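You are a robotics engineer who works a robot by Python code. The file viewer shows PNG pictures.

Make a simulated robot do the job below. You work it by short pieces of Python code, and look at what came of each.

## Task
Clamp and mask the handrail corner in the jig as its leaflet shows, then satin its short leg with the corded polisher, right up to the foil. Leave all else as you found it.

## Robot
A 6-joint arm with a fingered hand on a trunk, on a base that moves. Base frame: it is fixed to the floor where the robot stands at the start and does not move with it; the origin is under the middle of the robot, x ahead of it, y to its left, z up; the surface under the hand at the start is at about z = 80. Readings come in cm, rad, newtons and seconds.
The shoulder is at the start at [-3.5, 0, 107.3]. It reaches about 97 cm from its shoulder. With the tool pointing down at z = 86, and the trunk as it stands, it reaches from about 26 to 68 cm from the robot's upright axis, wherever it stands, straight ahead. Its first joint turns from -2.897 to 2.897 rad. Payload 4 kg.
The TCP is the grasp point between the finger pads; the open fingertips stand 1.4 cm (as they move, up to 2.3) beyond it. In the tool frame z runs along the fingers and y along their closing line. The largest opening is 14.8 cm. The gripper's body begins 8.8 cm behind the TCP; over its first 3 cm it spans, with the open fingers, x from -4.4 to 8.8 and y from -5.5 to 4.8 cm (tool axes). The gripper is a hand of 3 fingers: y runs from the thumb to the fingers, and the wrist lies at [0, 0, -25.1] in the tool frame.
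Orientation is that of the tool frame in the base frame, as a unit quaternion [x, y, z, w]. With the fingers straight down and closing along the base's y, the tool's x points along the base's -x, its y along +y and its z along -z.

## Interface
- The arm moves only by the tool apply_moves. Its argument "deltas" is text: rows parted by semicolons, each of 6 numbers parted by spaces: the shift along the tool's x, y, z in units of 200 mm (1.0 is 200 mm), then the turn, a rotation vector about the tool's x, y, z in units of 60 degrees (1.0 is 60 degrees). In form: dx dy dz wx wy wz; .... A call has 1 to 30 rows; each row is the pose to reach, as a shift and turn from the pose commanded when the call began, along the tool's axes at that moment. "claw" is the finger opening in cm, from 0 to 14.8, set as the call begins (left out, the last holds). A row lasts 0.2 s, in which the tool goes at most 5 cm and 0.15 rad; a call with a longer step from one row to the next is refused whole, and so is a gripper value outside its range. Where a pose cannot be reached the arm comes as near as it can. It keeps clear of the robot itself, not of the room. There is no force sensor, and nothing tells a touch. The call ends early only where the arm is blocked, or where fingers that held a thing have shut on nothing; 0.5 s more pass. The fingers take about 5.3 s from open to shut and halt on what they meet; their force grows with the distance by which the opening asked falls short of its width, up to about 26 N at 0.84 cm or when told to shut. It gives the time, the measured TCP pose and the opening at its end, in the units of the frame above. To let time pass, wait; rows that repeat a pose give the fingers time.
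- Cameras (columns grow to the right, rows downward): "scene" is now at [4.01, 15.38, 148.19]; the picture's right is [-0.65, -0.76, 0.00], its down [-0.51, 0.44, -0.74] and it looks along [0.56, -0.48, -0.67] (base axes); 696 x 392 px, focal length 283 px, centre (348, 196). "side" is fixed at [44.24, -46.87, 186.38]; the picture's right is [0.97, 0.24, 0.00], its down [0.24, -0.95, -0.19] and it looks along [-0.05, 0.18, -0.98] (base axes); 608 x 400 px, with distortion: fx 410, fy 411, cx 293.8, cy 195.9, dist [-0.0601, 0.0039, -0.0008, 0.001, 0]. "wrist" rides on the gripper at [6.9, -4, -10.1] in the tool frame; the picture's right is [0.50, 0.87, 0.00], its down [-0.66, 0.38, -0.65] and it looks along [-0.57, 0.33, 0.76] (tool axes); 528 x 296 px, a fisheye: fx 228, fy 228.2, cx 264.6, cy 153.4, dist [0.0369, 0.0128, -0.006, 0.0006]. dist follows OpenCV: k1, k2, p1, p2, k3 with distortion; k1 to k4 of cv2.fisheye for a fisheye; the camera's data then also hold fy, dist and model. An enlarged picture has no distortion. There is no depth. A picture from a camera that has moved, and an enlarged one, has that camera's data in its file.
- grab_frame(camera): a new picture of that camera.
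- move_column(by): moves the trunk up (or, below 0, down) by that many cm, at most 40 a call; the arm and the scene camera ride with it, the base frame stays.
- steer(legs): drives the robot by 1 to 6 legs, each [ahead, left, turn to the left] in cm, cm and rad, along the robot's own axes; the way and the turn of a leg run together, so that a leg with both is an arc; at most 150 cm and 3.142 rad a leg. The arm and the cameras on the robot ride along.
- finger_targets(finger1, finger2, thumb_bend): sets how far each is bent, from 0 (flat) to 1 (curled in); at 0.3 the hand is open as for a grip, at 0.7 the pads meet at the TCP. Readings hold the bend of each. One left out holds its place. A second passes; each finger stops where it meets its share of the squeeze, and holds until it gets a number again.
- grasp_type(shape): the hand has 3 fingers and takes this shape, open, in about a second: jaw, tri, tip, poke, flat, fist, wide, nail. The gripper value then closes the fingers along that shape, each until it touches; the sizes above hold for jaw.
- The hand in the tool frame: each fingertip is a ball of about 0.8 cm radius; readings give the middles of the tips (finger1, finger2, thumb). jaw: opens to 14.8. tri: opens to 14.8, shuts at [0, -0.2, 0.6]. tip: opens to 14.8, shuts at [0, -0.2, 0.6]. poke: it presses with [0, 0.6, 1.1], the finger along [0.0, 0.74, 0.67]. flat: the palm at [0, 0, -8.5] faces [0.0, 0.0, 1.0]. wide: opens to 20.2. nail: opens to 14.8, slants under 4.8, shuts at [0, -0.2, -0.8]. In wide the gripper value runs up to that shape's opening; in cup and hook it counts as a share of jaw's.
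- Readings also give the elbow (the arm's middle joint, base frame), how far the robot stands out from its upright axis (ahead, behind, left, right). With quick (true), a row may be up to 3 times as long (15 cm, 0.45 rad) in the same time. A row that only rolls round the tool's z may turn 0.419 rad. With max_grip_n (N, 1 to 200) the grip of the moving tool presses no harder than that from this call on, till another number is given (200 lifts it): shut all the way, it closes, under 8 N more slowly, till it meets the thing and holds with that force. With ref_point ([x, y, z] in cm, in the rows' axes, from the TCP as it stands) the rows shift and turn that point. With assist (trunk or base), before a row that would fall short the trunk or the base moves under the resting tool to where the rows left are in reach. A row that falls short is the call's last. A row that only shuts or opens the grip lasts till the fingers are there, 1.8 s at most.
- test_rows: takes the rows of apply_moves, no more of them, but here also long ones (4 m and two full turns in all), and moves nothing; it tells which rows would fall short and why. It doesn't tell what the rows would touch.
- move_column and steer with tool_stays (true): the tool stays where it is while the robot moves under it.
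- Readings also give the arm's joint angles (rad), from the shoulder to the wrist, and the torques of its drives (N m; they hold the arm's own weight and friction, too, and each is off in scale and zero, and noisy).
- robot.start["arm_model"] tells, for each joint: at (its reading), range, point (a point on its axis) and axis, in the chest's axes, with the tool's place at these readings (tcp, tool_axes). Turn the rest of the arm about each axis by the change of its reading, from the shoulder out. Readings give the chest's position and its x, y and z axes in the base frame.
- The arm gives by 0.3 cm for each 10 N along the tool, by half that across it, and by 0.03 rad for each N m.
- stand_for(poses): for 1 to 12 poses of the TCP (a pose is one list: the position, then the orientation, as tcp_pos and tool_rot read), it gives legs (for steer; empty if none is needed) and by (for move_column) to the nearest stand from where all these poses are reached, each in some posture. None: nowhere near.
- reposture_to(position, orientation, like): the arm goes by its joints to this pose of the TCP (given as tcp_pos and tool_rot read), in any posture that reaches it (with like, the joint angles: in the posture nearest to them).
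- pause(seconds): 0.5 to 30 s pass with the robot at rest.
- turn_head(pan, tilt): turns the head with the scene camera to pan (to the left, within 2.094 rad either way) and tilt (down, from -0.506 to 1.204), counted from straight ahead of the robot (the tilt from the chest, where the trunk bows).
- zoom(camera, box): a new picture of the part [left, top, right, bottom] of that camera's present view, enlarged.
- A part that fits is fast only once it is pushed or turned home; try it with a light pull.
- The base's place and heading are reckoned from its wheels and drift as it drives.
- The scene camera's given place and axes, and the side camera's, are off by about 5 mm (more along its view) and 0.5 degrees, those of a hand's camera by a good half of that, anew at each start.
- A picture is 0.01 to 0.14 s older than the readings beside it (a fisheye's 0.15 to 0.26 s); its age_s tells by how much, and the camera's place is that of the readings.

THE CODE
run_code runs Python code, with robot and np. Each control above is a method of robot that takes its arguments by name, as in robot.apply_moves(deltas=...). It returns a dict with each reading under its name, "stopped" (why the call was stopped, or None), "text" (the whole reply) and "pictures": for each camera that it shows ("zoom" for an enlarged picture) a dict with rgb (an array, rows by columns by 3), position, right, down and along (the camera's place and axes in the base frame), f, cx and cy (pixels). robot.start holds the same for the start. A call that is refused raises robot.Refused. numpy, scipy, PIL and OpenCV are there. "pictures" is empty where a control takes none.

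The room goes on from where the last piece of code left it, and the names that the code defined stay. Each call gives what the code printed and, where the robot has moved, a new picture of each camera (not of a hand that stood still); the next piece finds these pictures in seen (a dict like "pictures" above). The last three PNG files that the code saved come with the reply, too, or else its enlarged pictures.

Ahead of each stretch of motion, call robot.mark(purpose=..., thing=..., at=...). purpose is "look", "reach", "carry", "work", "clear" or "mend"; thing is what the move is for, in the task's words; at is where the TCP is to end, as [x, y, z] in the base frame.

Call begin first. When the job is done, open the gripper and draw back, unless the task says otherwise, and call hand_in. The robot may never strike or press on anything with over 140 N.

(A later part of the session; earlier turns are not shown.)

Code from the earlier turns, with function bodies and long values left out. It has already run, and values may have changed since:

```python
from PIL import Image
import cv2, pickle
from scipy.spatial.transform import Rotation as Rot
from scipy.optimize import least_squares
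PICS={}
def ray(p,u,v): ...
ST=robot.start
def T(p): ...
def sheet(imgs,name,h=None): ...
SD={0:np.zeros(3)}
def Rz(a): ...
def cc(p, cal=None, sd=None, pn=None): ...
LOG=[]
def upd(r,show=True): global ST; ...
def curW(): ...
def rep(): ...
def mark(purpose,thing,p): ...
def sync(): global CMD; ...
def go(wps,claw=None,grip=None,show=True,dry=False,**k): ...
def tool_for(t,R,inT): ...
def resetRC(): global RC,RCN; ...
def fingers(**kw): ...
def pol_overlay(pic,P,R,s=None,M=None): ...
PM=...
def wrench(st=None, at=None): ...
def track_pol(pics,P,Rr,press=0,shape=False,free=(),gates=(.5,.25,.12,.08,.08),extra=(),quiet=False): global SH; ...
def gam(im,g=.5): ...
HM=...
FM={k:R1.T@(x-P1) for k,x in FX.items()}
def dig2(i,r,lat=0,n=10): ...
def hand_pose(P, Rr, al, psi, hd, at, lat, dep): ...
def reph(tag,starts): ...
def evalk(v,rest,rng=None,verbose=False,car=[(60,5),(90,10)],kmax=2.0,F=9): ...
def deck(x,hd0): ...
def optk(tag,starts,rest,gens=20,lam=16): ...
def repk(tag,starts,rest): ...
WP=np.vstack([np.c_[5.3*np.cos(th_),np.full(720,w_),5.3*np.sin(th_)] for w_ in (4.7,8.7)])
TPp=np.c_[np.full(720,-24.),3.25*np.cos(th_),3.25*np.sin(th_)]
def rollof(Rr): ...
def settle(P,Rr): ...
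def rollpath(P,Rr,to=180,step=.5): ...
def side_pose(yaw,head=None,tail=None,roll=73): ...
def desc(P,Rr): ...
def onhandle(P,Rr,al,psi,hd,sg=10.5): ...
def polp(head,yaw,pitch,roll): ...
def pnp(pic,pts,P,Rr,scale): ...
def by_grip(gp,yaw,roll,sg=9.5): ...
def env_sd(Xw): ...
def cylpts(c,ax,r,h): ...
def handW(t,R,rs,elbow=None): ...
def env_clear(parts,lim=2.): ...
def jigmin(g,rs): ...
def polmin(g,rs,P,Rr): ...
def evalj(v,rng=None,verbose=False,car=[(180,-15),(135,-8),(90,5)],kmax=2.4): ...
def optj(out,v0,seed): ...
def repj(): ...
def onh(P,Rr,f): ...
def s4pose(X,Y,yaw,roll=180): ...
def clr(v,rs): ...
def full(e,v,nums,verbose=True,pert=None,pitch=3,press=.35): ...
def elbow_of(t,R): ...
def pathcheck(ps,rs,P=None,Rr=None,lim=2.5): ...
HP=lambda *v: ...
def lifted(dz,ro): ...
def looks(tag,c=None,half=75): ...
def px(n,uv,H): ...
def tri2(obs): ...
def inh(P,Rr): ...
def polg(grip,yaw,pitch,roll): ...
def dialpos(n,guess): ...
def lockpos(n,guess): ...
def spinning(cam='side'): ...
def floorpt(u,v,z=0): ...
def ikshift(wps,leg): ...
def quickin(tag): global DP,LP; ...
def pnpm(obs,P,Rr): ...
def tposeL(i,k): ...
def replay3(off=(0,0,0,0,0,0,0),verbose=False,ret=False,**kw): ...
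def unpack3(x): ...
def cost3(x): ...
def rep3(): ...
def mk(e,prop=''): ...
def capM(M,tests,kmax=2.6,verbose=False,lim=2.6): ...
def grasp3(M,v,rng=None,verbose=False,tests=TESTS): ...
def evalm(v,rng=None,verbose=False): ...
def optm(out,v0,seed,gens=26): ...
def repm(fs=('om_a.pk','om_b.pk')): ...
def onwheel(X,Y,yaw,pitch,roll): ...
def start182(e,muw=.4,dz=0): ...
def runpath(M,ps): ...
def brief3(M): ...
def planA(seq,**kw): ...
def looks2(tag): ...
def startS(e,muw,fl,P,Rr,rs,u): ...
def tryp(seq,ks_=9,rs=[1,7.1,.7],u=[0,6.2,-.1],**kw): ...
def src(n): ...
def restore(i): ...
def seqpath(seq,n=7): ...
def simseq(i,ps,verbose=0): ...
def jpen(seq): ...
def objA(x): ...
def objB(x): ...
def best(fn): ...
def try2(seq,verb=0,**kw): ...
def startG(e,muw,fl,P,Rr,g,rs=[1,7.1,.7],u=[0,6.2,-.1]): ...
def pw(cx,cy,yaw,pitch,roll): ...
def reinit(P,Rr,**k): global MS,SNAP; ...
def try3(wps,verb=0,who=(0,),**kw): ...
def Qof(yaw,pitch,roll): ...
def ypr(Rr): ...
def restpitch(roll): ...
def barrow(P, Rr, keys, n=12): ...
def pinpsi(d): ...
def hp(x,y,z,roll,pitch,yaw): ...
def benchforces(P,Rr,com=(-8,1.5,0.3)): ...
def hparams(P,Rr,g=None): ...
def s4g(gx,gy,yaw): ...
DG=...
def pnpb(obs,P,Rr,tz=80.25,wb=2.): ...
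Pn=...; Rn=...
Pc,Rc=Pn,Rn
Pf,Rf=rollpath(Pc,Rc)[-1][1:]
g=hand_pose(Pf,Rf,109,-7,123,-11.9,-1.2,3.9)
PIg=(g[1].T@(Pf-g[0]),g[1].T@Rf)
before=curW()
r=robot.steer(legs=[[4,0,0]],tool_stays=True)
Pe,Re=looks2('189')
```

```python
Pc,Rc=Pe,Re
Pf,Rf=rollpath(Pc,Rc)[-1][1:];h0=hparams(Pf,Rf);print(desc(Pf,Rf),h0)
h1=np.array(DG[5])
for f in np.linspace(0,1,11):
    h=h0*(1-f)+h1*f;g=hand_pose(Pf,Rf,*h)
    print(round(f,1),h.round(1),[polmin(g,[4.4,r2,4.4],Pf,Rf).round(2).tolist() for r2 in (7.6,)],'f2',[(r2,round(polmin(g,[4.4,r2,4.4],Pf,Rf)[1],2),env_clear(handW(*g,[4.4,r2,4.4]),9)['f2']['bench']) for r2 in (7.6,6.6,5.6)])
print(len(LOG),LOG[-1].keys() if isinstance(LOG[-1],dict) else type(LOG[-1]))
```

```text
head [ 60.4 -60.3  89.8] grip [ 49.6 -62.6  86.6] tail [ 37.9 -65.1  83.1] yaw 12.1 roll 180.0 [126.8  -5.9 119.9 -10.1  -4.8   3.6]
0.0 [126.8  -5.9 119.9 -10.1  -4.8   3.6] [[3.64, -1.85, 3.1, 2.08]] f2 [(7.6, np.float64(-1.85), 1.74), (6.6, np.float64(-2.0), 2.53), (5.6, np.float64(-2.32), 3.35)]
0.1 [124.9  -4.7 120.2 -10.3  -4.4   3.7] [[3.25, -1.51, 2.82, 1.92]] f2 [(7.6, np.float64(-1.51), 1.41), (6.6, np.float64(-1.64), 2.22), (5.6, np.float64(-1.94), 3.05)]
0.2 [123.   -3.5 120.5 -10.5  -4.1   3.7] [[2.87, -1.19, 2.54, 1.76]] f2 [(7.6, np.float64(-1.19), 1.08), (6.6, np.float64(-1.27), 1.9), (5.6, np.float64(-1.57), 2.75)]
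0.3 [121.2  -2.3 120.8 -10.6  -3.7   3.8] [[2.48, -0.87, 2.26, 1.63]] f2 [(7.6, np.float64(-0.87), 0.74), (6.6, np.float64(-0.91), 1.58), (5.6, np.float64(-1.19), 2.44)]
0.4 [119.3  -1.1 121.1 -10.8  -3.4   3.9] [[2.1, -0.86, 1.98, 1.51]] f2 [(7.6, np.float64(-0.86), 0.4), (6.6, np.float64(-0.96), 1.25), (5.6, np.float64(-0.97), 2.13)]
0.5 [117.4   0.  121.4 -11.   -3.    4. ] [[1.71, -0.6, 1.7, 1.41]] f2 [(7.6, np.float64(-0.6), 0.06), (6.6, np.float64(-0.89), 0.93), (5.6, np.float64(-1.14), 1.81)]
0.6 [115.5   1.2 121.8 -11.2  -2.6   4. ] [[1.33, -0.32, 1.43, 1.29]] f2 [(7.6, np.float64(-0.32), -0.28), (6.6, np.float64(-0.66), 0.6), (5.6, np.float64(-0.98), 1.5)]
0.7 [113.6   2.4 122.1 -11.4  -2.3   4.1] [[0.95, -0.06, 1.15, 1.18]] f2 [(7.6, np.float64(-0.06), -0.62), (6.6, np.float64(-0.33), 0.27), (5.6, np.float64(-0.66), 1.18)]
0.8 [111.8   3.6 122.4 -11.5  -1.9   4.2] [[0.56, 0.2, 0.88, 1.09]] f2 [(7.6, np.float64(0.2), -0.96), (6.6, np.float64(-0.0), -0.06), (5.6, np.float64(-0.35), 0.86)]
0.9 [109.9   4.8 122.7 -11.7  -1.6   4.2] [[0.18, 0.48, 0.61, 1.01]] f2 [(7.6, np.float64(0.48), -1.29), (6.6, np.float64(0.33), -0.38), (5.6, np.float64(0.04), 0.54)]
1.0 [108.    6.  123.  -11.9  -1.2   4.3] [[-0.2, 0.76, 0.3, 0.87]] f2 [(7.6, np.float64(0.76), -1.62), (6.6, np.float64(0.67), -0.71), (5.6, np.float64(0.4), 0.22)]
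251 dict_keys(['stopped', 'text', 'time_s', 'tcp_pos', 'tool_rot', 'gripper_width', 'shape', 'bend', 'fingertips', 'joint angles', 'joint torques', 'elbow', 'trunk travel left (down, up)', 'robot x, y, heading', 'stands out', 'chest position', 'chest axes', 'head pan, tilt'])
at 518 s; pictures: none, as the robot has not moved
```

```python
def hline(ha,hb,rs,n=5,P=None,Rr=None):
    P=Pf if P is None else P;Rr=Rf if Rr is None else Rr
    for f in np.linspace(0,1,n):
        h=np.array(ha)*(1-f)+np.array(hb)*f;g=hand_pose(P,Rr,*h);S=dig2(1,rs[1]);tp=(g[0]+g[1]@S[-1,:3]-P)@Rr
        print(h.round(1),polmin(g,rs,P,Rr).round(2),'tip2',tp.round(1),env_clear(handW(*g,rs,elbow_of(*g)),2))
hm=(110,1,122,-9.2,-2.45,4.1)
hline(h0,hm,[5.6,7.2,5.6]);print()
hm2=(108,3,122.5,-9.8,-1.3,4.3)
hline(hm,hm2,[5.6,5.6,5.6],3);hline(hm2,DG[5],[5.6,5.6,5.6],4)
```

```text
[126.8  -5.9 119.9 -10.1  -4.8   3.6] [ 3.97 -1.88  3.46  2.08] tip2 [-10.7  -4.1   3.9] {}
[122.6  -4.2 120.4  -9.9  -4.2   3.7] [ 3.38 -1.32  2.93  1.8 ] tip2 [-10.2  -3.3   4.4] {'f2': {'bench': 1.71}}
[118.4  -2.4 121.   -9.6  -3.6   3.8] [ 2.75 -0.75  2.44  1.57] tip2 [-9.8 -2.4  4.8] {'f2': {'bench': 1.36}}
[114.2  -0.7 121.5  -9.4  -3.    4. ] [ 2.12 -0.38  1.95  1.39] tip2 [-9.4 -1.4  5.1] {'f2': {'bench': 1.01}}
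[110.    1.  122.   -9.2  -2.4   4.1] [ 1.49 -0.01  1.47  1.17] tip2 [-9.  -0.5  5.3] {'f2': {'bench': 0.68}}

[110.    1.  122.   -9.2  -2.4   4.1] [ 1.49 -0.01  1.47  1.17] tip2 [-9.  -0.5  5.3] {}
[109.    2.  122.2  -9.5  -1.9   4.2] [0.9  0.38 0.92 1.06] tip2 [-9.2  0.2  5.4] {'f2': {'bench': 1.56}}
[108.    3.  122.5  -9.8  -1.3   4.3] [0.3  0.67 0.37 0.88] tip2 [-9.4  0.9  5.5] {'f2': {'bench': 0.96}}
[108.    3.  122.5  -9.8  -1.3   4.3] [0.3  0.67 0.37 0.88] tip2 [-9.4  0.9  5.5] {'f2': {'bench': 0.96}}
[108.    4.  122.7 -10.5  -1.3   4.3] [0.24 0.37 0.41 0.9 ] tip2 [-10.    0.9   5.5] {'f2': {'bench': 0.71}}
[108.    5.  122.8 -11.2  -1.2   4.3] [0.19 0.36 0.43 0.92] tip2 [-10.6   1.    5.5] {'f2': {'bench': 0.47}}
[108.    6.  123.  -11.9  -1.2   4.3] [0.13 0.4  0.46 0.87] tip2 [-11.2   1.    5.5] {'f2': {'bench': 0.22}, 'body': {'strap2': 1.8}}
at 518 s; pictures: none, as the robot has not moved
```

```python
mark('reach','polisher',hand_pose(Pf,Rf,*DG[5])[0])
fingers(finger1=.32,finger2=.35,thumb_bend=.32)
print(wrench());sync()
Pe,Re=looks2('190')
```

```text
t 519.4 stopped None | TCP(table) [ 51.974 -67.717  88.61 ] head 173.7 z-axis [ 0.425 -0.721 -0.547] meas-cmd [-0.048  0.26  -0.13 ] rot err [-0.004 -0.004  0.004] w 7.44
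  tips [[5.59, 3.21, 0.99], [-6.15, 3.46, 0.32], [0.06, -3.64, 1.48]] bend [0.39, 0.36, 0.65]
  q [0.079, 0.855, 0.0, 1.307, -1.267, 0.995, -1.611] tq [4.98, -24.77, -1.56, -5.24, -0.89, 1.79, -0.09] chest [-43.34, -54.24, 107.77] base [-36.67, -54.7, -0.019]
(array([ 0.7,  4.6, -1.3]), array([ 24.,  44., -43.]))
head [ 60.7 -61.4  90. ] grip [ 49.8 -63.2  86.8] tail [ 37.9 -65.2  83.3] yaw 9.5 roll 171.3
at 519 s; pictures: scene, wrist, side, a1.png, a2.png, a3.png
```

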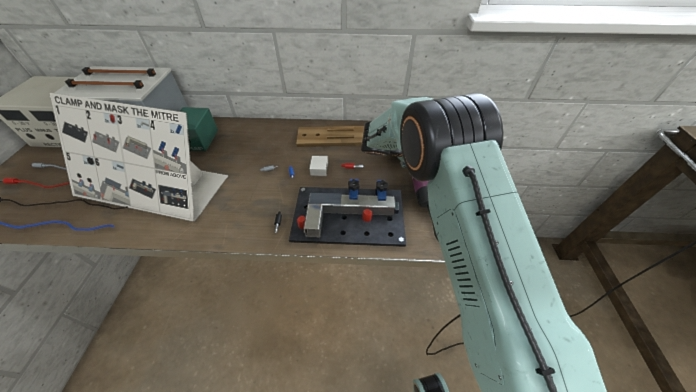

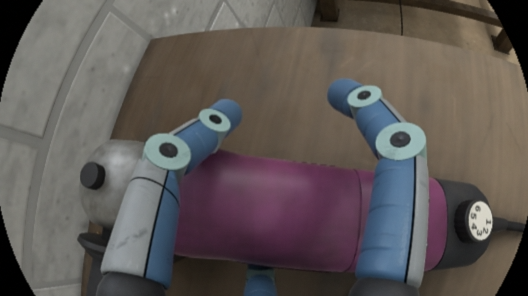

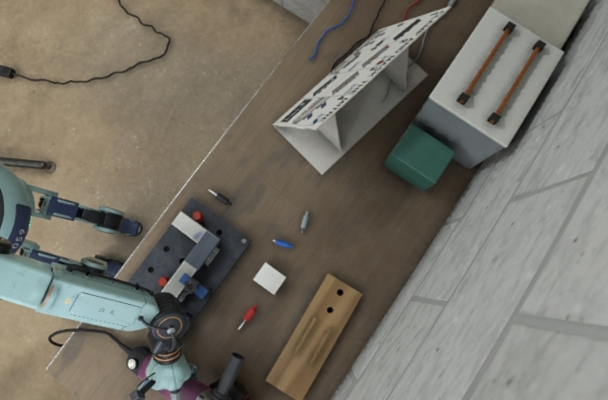

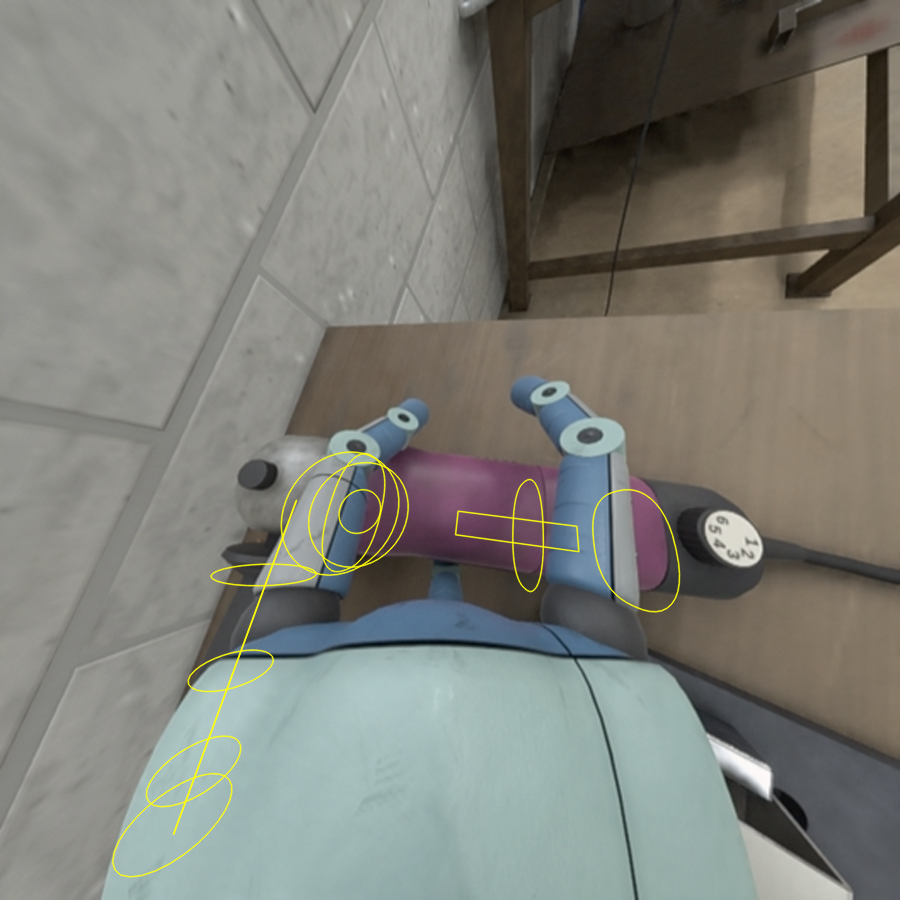

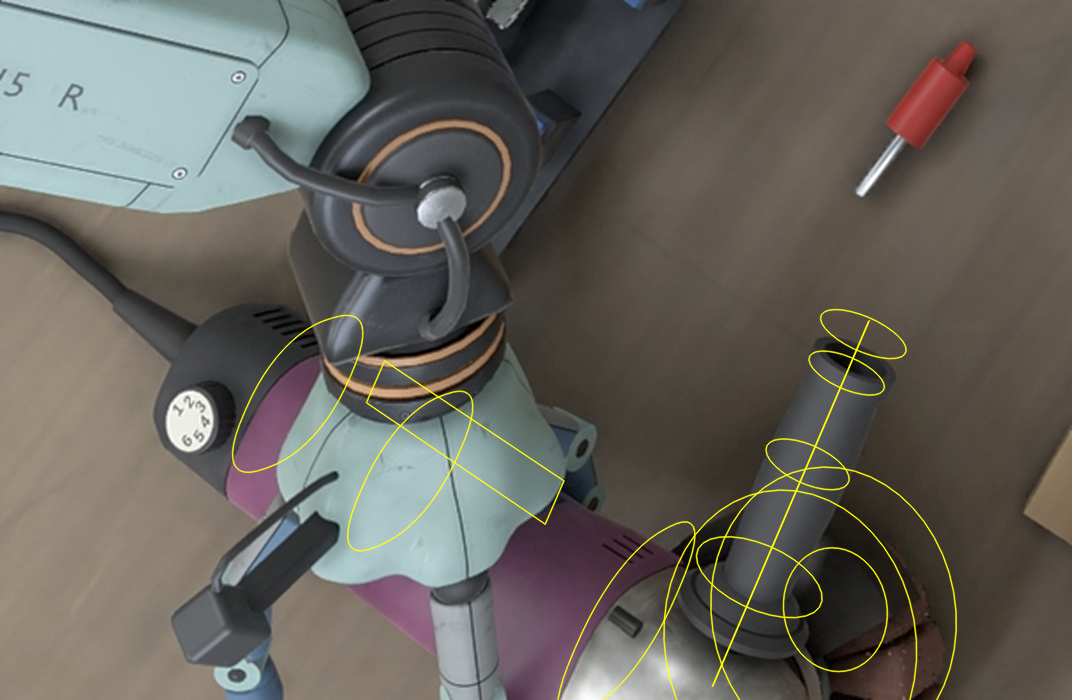

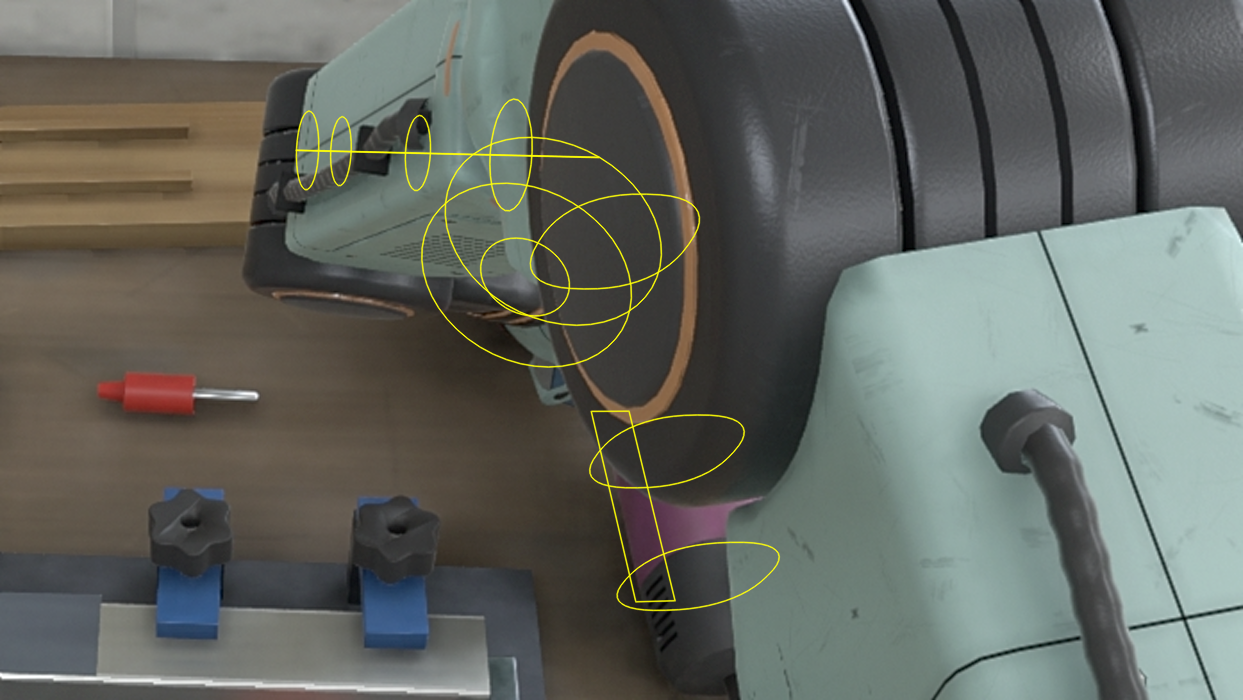

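```python
Pn,Rn=pnpb([('w190','dial',(733,538),900),('w190','lock',(253,474),900),('s190','htop',(856,362),700),('s190','dial',(193,420),700)],Pe,Re)
print(desc(Pn,Rn));Pf,Rf=rollpath(Pn,Rn)[-1][1:];print(desc(Pf,Rf),hparams(Pf,Rf))
r=go([hand_pose(Pf,Rf,110,1,122,-9.3,-2.45,3.9)],v=.9,w=.055,acc=.3,vend=.25)
print(wrench());t,R=curW();PIN=(R.T@(Pf-t),R.T@Rf);Pe,Re=looks2('191')
```

```text
res [0.14 0.13 0.18 0.17] [0.07 0.1 ]
head [ 60.9 -62.3  90. ] grip [ 49.9 -64.   86.9] tail [ 38.1 -65.8  83.4] yaw 8.9 roll 170.3
head [ 60.5 -60.7  89.8] grip [ 49.7 -62.9  86.6] tail [ 38.  -65.3  83.1] yaw 11.7 roll 180.3 [127.5  -6.2 119.9 -10.1  -4.4   3.2]
rows 10 max err 0.00 qmin [ 0.018  0.864  0.     0.901 -1.272  1.011 -1.678] qmax [ 0.075  1.129  0.     1.298 -1.265  1.404 -1.607] qend [ 0.018  1.129  0.     0.901 -1.272  1.404 -1.678]
t 522.6 stopped None | TCP(table) [ 52.584 -67.323  88.08 ] head 176.4 z-axis [ 0.268 -0.907 -0.324] meas-cmd [ 0.239 -0.361 -0.085] rot err [ 0.005  0.002 -0.008] w 12.07
  tips [[6.89, 3.9, 0.64], [-6.38, 3.67, 0.55], [0.0, -7.9, 0.53]] bend [0.32, 0.35, 0.33]
  q [0.023, 1.133, 0.0, 0.901, -1.281, 1.398, -1.682] tq [1.54, -26.47, -1.51, -5.3, -0.78, 0.58, 0.02] chest [-43.39, -54.29, 107.77] base [-36.67, -54.71, -0.019]
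(array([ 3.7,  1.7, -1. ]), array([ -60.,   48., -153.]))
head [ 60.5 -60.7  89.8] grip [ 49.7 -62.9  86.6] tail [ 38.  -65.3  83.1] yaw 11.7 roll 180.3
at 523 s; pictures: scene, wrist, side, a1.png, a2.png, a3.png
```

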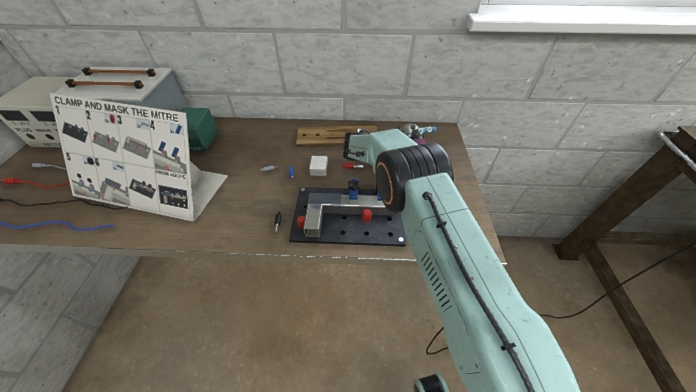

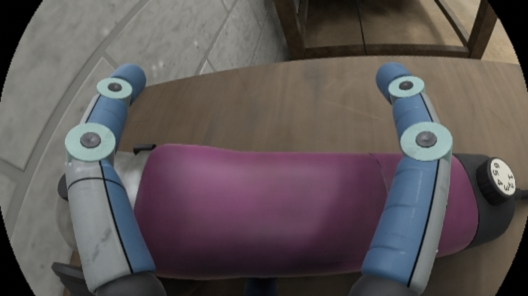

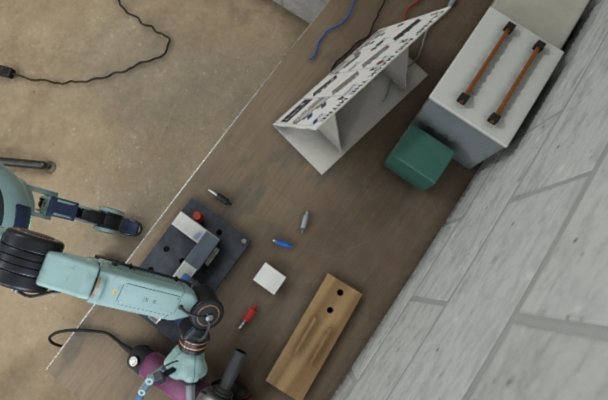

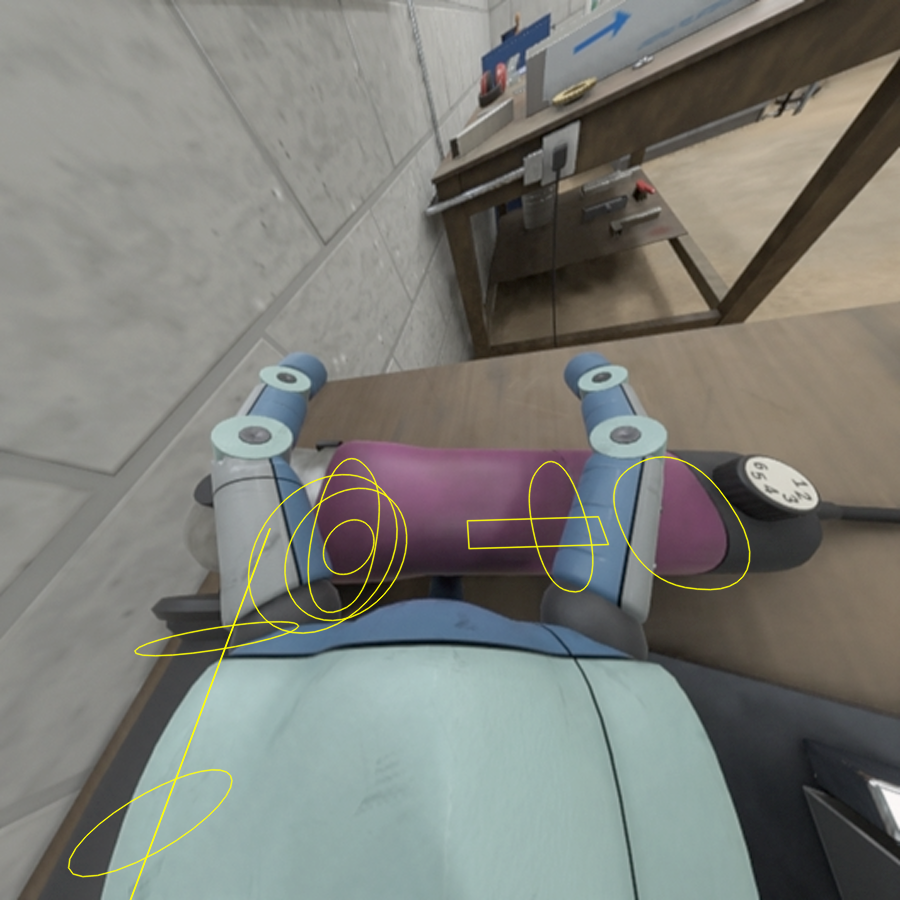

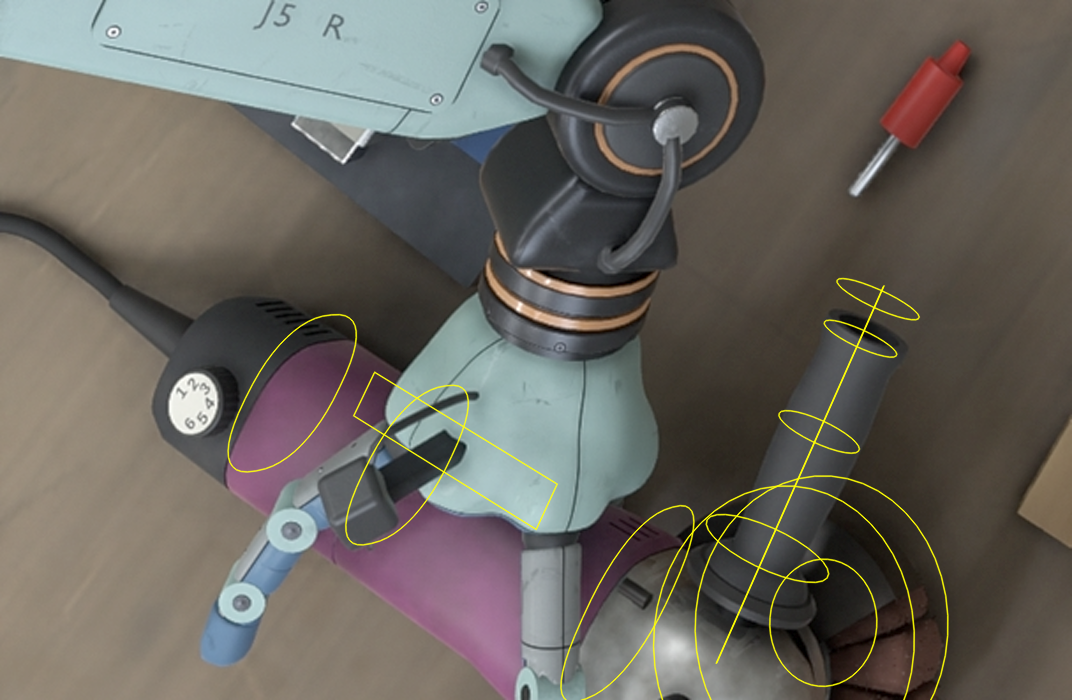

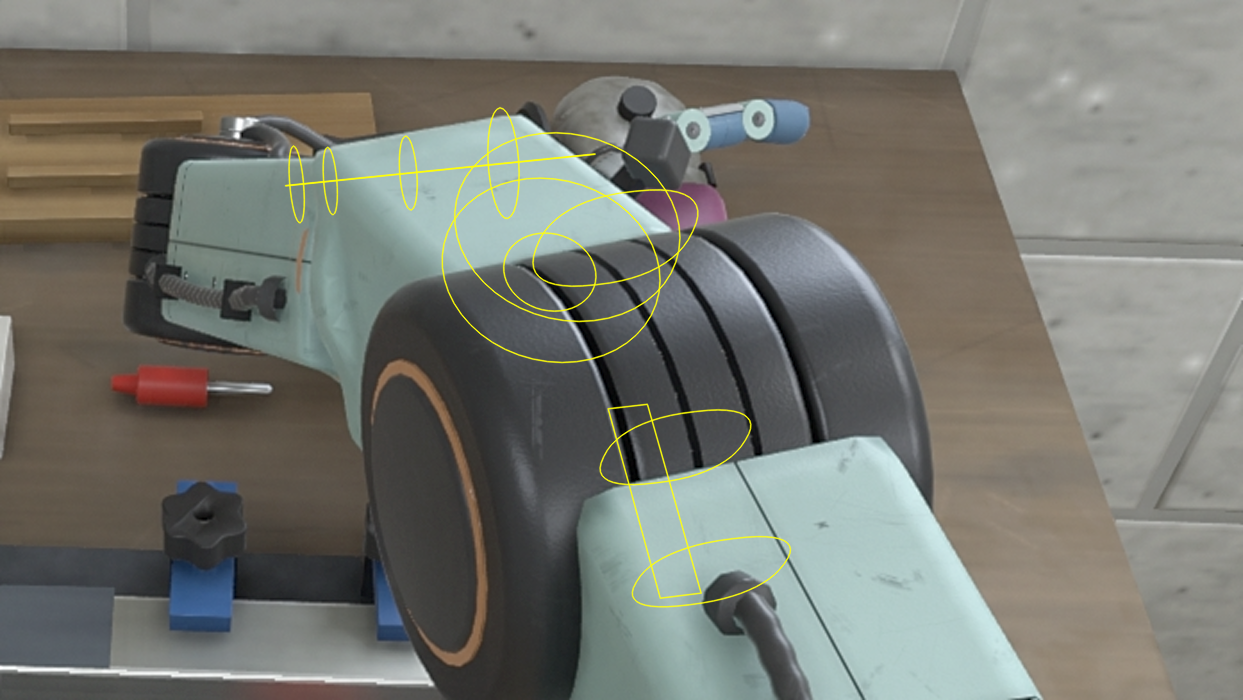

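```python
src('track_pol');print(FM)
Pn,Rn=pnpb([('w191','dial',(781,484),900),('s191','htop',(868,329),700),('s191','dial',(195,403),700),('c191','lock',(637,101),700)],Pe,Re)
print(desc(Pn,Rn),hparams(Pn,Rn))
print([ (i,round(l['time_s'],1),l['bend']) for i,l in enumerate(LOG) if i>215])
import glob;print(sorted(glob.glob('w1[6-8]*'))[:60])
```

```text
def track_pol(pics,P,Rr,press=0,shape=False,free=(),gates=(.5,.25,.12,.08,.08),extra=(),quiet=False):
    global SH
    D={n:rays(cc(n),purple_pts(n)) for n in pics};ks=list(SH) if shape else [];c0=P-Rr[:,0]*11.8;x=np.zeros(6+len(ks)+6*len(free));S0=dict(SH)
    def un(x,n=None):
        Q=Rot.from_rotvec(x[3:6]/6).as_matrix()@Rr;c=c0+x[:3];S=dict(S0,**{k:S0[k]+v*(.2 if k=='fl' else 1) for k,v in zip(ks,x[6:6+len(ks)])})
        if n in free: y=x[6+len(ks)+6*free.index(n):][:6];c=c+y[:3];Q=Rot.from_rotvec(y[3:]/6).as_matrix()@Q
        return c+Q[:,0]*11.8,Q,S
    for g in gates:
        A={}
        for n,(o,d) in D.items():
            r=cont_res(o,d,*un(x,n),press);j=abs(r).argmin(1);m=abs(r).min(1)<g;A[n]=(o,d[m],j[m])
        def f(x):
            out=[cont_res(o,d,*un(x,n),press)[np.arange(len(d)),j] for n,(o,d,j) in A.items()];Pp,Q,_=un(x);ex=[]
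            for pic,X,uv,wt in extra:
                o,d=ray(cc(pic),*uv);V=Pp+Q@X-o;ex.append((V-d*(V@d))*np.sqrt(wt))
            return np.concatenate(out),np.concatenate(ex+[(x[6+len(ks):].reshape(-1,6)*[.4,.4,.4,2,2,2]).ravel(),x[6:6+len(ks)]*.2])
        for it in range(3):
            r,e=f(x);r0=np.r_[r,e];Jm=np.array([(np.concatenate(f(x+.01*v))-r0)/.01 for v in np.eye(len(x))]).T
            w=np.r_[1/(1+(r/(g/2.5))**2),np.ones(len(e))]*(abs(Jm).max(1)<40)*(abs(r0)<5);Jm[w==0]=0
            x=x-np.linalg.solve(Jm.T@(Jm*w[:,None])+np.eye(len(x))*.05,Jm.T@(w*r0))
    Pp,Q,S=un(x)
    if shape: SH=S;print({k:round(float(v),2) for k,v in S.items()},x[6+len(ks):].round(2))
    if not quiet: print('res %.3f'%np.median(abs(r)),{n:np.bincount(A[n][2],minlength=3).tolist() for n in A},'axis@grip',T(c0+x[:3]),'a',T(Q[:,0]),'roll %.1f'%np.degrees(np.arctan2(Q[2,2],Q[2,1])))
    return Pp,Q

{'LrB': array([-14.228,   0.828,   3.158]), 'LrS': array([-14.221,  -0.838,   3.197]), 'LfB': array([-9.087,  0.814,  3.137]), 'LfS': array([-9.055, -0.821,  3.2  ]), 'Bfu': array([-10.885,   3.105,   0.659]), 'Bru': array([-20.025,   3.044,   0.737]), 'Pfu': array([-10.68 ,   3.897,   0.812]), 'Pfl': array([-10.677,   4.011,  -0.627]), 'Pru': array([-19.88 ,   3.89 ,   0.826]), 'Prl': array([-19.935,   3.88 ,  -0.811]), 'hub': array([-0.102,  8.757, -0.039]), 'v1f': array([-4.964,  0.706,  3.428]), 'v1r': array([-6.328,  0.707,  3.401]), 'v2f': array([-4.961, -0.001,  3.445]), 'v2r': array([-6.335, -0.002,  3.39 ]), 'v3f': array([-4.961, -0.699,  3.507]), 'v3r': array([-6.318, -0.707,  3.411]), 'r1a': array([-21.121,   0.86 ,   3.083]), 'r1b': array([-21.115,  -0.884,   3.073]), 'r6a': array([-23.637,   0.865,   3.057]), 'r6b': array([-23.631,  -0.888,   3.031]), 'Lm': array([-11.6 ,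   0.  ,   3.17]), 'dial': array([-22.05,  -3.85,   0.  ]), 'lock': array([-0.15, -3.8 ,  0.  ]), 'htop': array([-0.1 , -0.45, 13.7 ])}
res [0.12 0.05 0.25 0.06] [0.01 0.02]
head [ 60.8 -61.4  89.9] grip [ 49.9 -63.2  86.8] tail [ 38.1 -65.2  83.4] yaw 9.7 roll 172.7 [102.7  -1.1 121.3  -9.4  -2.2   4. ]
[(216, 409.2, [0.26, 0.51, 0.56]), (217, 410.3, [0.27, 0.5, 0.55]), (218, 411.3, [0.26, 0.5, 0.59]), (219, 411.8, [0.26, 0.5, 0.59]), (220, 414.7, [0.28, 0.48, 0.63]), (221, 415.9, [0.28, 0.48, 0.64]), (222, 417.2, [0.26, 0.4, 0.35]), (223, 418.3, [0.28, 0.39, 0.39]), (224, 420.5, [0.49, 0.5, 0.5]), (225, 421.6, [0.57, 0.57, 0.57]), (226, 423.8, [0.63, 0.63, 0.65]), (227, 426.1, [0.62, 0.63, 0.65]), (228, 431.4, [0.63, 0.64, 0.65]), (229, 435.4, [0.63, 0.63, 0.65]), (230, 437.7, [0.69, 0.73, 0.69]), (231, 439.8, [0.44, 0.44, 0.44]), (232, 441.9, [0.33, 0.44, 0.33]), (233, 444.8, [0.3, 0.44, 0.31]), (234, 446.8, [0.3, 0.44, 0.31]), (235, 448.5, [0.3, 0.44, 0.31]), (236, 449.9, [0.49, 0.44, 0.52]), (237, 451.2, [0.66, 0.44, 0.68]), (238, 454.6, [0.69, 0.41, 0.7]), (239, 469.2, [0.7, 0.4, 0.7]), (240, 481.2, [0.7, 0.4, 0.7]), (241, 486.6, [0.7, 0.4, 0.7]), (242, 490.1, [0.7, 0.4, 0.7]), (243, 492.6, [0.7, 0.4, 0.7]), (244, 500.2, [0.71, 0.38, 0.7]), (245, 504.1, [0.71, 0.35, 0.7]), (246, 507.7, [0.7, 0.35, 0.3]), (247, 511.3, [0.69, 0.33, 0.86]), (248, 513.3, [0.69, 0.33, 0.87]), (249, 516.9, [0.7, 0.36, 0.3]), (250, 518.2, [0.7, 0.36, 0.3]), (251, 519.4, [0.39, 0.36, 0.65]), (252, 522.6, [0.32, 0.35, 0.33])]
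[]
at 523 s; pictures: none, as the robot has not moved
```

```python
L=[(n,round(p['st']['time_s'],1)) for n,p in PICS.items() if 'st' in p and 440<p['st']['time_s']<504];print(L)
ex=[('w191',FM['dial'],px('w191',(781,484),900),10),('s191',FM['dial'],px('s191',(195,403),700),3),('s191',FM['htop'],px('s191',(868,329),700),3),('c191',FM['lock'],px('c191',(637,101),700),3)]
Pt,Rt=track_pol(['w191','s191'],Pn,Rn,free=('s191',),extra=ex);print(desc(Pt,Rt),hparams(Pt,Rt),(Pt+WP@Rt.T)[:,2].min(),(Pt+TPp@Rt.T)[:,2].min())
ws=[n for n,t_ in L if n[0]=='w' and n[1]=='1' and 448<t_<482]
sheet([gam(Image.fromarray(PICS[n]['rgb']).resize((600,600)),.8) for n in ws[:4]],'a1')
```

```text
[('w175', 444.8), ('c175', 444.8), ('w175j', 444.8), ('w176', 446.8), ('s176', 446.8), ('w177', 449.9), ('s177', 449.9), ('w178', 454.6), ('s178', 454.6), ('c178', 454.6), ('w179', 469.2), ('s179', 469.2), ('c179', 469.2), ('w179b', 469.2), ('cz179', 469.2), ('sz179', 469.2), ('w180', 490.1), ('w181', 492.6), ('s181', 492.6), ('c181', 492.6), ('w182', 500.2), ('s182', 500.2), ('c182', 500.2), ('sz182', 500.2), ('wz182', 500.2)]
res 0.016 {'w191': [70, 2, 0], 's191': [63, 4, 35]} axis@grip [ 49.603 -63.551  86.759] a [0.942 0.165 0.291] roll 176.7
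head [ 60.7 -61.6  90.2] grip [ 49.9 -63.5  86.8] tail [ 38.1 -65.6  83.2] yaw 10.0 roll 176.7 [106.6  -0.5 120.3  -9.3  -2.    3.8] 80.31612153352408 80.09528676865135
Traceback (most recent call last):
  File "code357", line 5, in <module>
    sheet([gam(Image.fromarray(PICS[n]['rgb']).resize((600,600)),.8) for n in ws[:4]],'a1')
           ~~~^^^^^^^^^^^^^^^^^^^^^^^^^^^^^^^^^^^^^^^^^^^^^^^^^^^^^^
  File "code198", line 3, in gam
    def gam(im,g=.5): return (255*(im/255.)**g).astype(np.uint8)
                                   ~~^~~~~
TypeError: unsupported operand type(s) for /: 'Image' and 'float'
at 523 s; pictures: none, as the robot has not moved
```

```python
sheet([gam(cv2.resize(PICS[n]['rgb'],(600,600)),.8) for n in ['w177','w179','w181']],'a1')
def gof(n):
    st=PICS[n]['st'];s=SD[PICS[n]['stand']];return Rz(s[2])@np.array(st['tcp_pos'])+[s[0],s[1],0],Rz(s[2])@Rot.from_quat(st['tool_rot']).as_matrix()
Po,Ro=s4g(49.85,-61.7,14)
print(hparams(Po,Ro,gof('w177')))
Pq,Rq=track_pol(['w177','s177'],Po,Ro,free=('s177',));print(desc(Pq,Rq),hparams(Pq,Rq,gof('w177')))
for i in (235,236,237,238,239,243): print(LOG[i]['time_s'],LOG[i]['fingertips'],LOG[i]['tcp_pos'])
Pf,Rf=Pt,Rt
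hn=hparams(Pf,Rf);hm2=(105,3,122.5,-9.8,-1.3,4.3);hF=(105,6,123,-11.9,-1.2,4.3)
hline(hn,hm2,[7.9,5.6,7.9],3);hline(hm2,hF,[7.9,5.6,7.9],4);hline(hF,DG[5],[7.9,5.6,7.9],2)
```

```text
[108.3   6.7 123.2 -11.9  -1.6   4.5]
res 0.018 {'w177': [97, 1, 41], 's177': [51, 11, 28]} axis@grip [ 49.866 -62.103  86.108] a [0.949 0.205 0.241] roll 173.4
head [ 61.1 -59.7  89. ] grip [ 50.2 -62.   86.2] tail [ 38.3 -64.6  83.2] yaw 12.2 roll 173.4 [102.3   4.3 124.8 -12.1  -1.9   3.9]
448.5 [[7.07, 4.08, 0.67], [-4.82, 2.77, 0.66], [0.01, -8.25, 0.57]] [23.06, -79.43, 86.45]
449.9 [[4.03, 2.32, 0.79], [-4.82, 2.77, 0.66], [-0.01, -4.53, 0.64]] [23.06, -79.42, 86.45]
451.2 [[1.59, 0.72, 0.32], [-4.62, 2.93, 1.08], [-0.01, -1.37, 0.68]] [22.97, -79.8, 86.83]
454.6 [[1.13, 0.48, 0.21], [-4.94, 3.91, 0.9], [-0.01, -0.49, 0.65]] [23.1, -79.34, 89.85]
469.2 [[1.14, 0.4, 0.12], [-4.91, 3.6, 0.85], [-0.03, -0.67, 0.75]] [22.73, -79.0, 88.47]
492.6 [[1.13, 0.5, 0.08], [-5.16, 3.46, 0.87], [-0.08, -0.64, 0.78]] [8.24, -74.42, 91.09]
[106.6  -0.5 120.3  -9.3  -2.    3.8] [1.4  0.48 1.04 1.55] tip2 [-9.3  0.2  5.7] {}
[105.8   1.2 121.4  -9.6  -1.6   4. ] [0.94 0.53 0.65 1.26] tip2 [-9.3  0.7  5.6] {'f2': {'bench': 1.64}}
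[105.    3.  122.5  -9.8  -1.3   4.3] [0.49 0.7  0.31 0.89] tip2 [-9.4  1.2  5.4] {'f2': {'bench': 1.2}}
[105.    3.  122.5  -9.8  -1.3   4.3] [0.49 0.7  0.31 0.89] tip2 [-9.4  1.2  5.4] {'f2': {'bench': 1.2}}
[105.    4.  122.7 -10.5  -1.3   4.3] [0.47 0.41 0.34 0.91] tip2 [-10.    1.2   5.4] {'f2': {'bench': 0.95}}
[105.    5.  122.8 -11.2  -1.2   4.3] [0.44 0.39 0.37 0.93] tip2 [-10.6   1.2   5.4] {'f2': {'bench': 0.7}}
[105.    6.  123.  -11.9  -1.2   4.3] [0.41 0.43 0.4  0.88] tip2 [-11.2   1.3   5.4] {'f2': {'bench': 0.44}}
[105.    6.  123.  -11.9  -1.2   4.3] [0.41 0.43 0.4  0.88] tip2 [-11.2   1.3   5.4] {'f2': {'bench': 0.44}}
[108.    6.  123.  -11.9  -1.2   4.3] [0.4  0.4  0.41 0.87] tip2 [-11.2   1.    5.5] {'f2': {'bench': 0.29}}
at 523 s; pictures: a1.png
```

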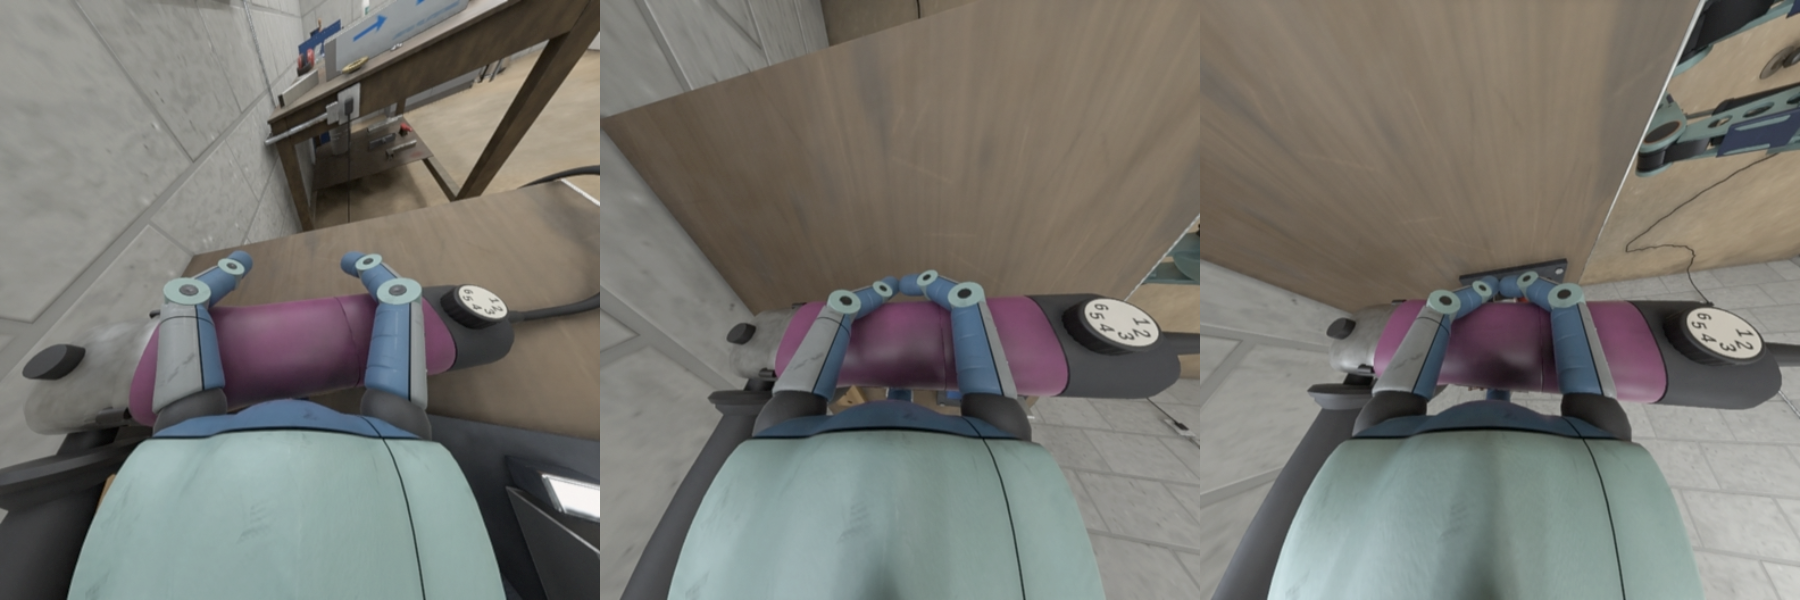

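```python
hF=(106,6,123,-11.9,-1.3,4.3);hm2=(106,3,122.3,-9.8,-1.4,4.2)
mark('reach','polisher',hand_pose(Pf,Rf,*hF)[0])
fingers(finger2=.44)
r=go([hand_pose(Pf,Rf,*hm2),hand_pose(Pf,Rf,*hF)],v=.6,w=.03,acc=.25,vend=.2,blend=1)
print(wrench());t,R=curW();PIN=(R.T@(Pf-t),R.T@Rf);Pe,Re=looks2('192');print(hparams(Pf,Rf))
sheet([gam(cv2.resize(PICS[n]['rgb'],(800,800)),.8) for n in ['w177','w192']],'a3')
```

```text
t 523.5 stopped None | TCP(table) [ 52.586 -67.301  88.1  ] head 176.3 z-axis [ 0.269 -0.906 -0.326] meas-cmd [ 0.241 -0.339 -0.065] rot err [ 0.005  0.    -0.007] w 12.1
  tips [[6.89, 3.9, 0.64], [-4.85, 2.81, 0.57], [-0.01, -7.85, 0.61]] bend [0.32, 0.44, 0.33]
  q [0.023, 1.133, 0.0, 0.901, -1.281, 1.398, -1.682] tq [1.73, -26.15, -1.6, -5.41, -0.66, 0.68, -0.04] chest [-43.39, -54.28, 107.77] base [-36.67, -54.7, -0.019]
rows 9 max err 0.00 qmin [ 0.019  1.14   0.     0.811 -1.266  1.413 -1.694] qmax [ 0.027  1.183  0.     0.882 -1.198  1.474 -1.648] qend [ 0.027  1.162  0.     0.872 -1.198  1.474 -1.648]
t 525.6 stopped None | TCP(table) [ 50.271 -68.303  86.33 ] head 168.7 z-axis [ 0.164 -0.926 -0.341] meas-cmd [ 0.361 -0.27  -0.088] rot err [ 0.007 -0.001 -0.003] w 12.1
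  tips [[6.89, 3.9, 0.64], [-4.85, 2.81, 0.57], [-0.01, -7.85, 0.61]] bend [0.32, 0.44, 0.34]
  q [0.031, 1.164, 0.0, 0.874, -1.208, 1.468, -1.648] tq [1.68, -25.21, -1.53, -5.27, -0.57, 0.77, -0.07] chest [-43.39, -54.28, 107.77] base [-36.67, -54.7, -0.019]
(array([-1.9, -0.4,  1.7]), array([12., -3., 15.]))
head [ 60.7 -61.6  90.2] grip [ 49.9 -63.5  86.8] tail [ 38.1 -65.6  83.2] yaw 10.0 roll 176.7
[105.8   5.7 122.8 -11.6  -1.2   4.7]
at 526 s; pictures: scene, wrist, side, a1.png, a2.png, a3.png
```

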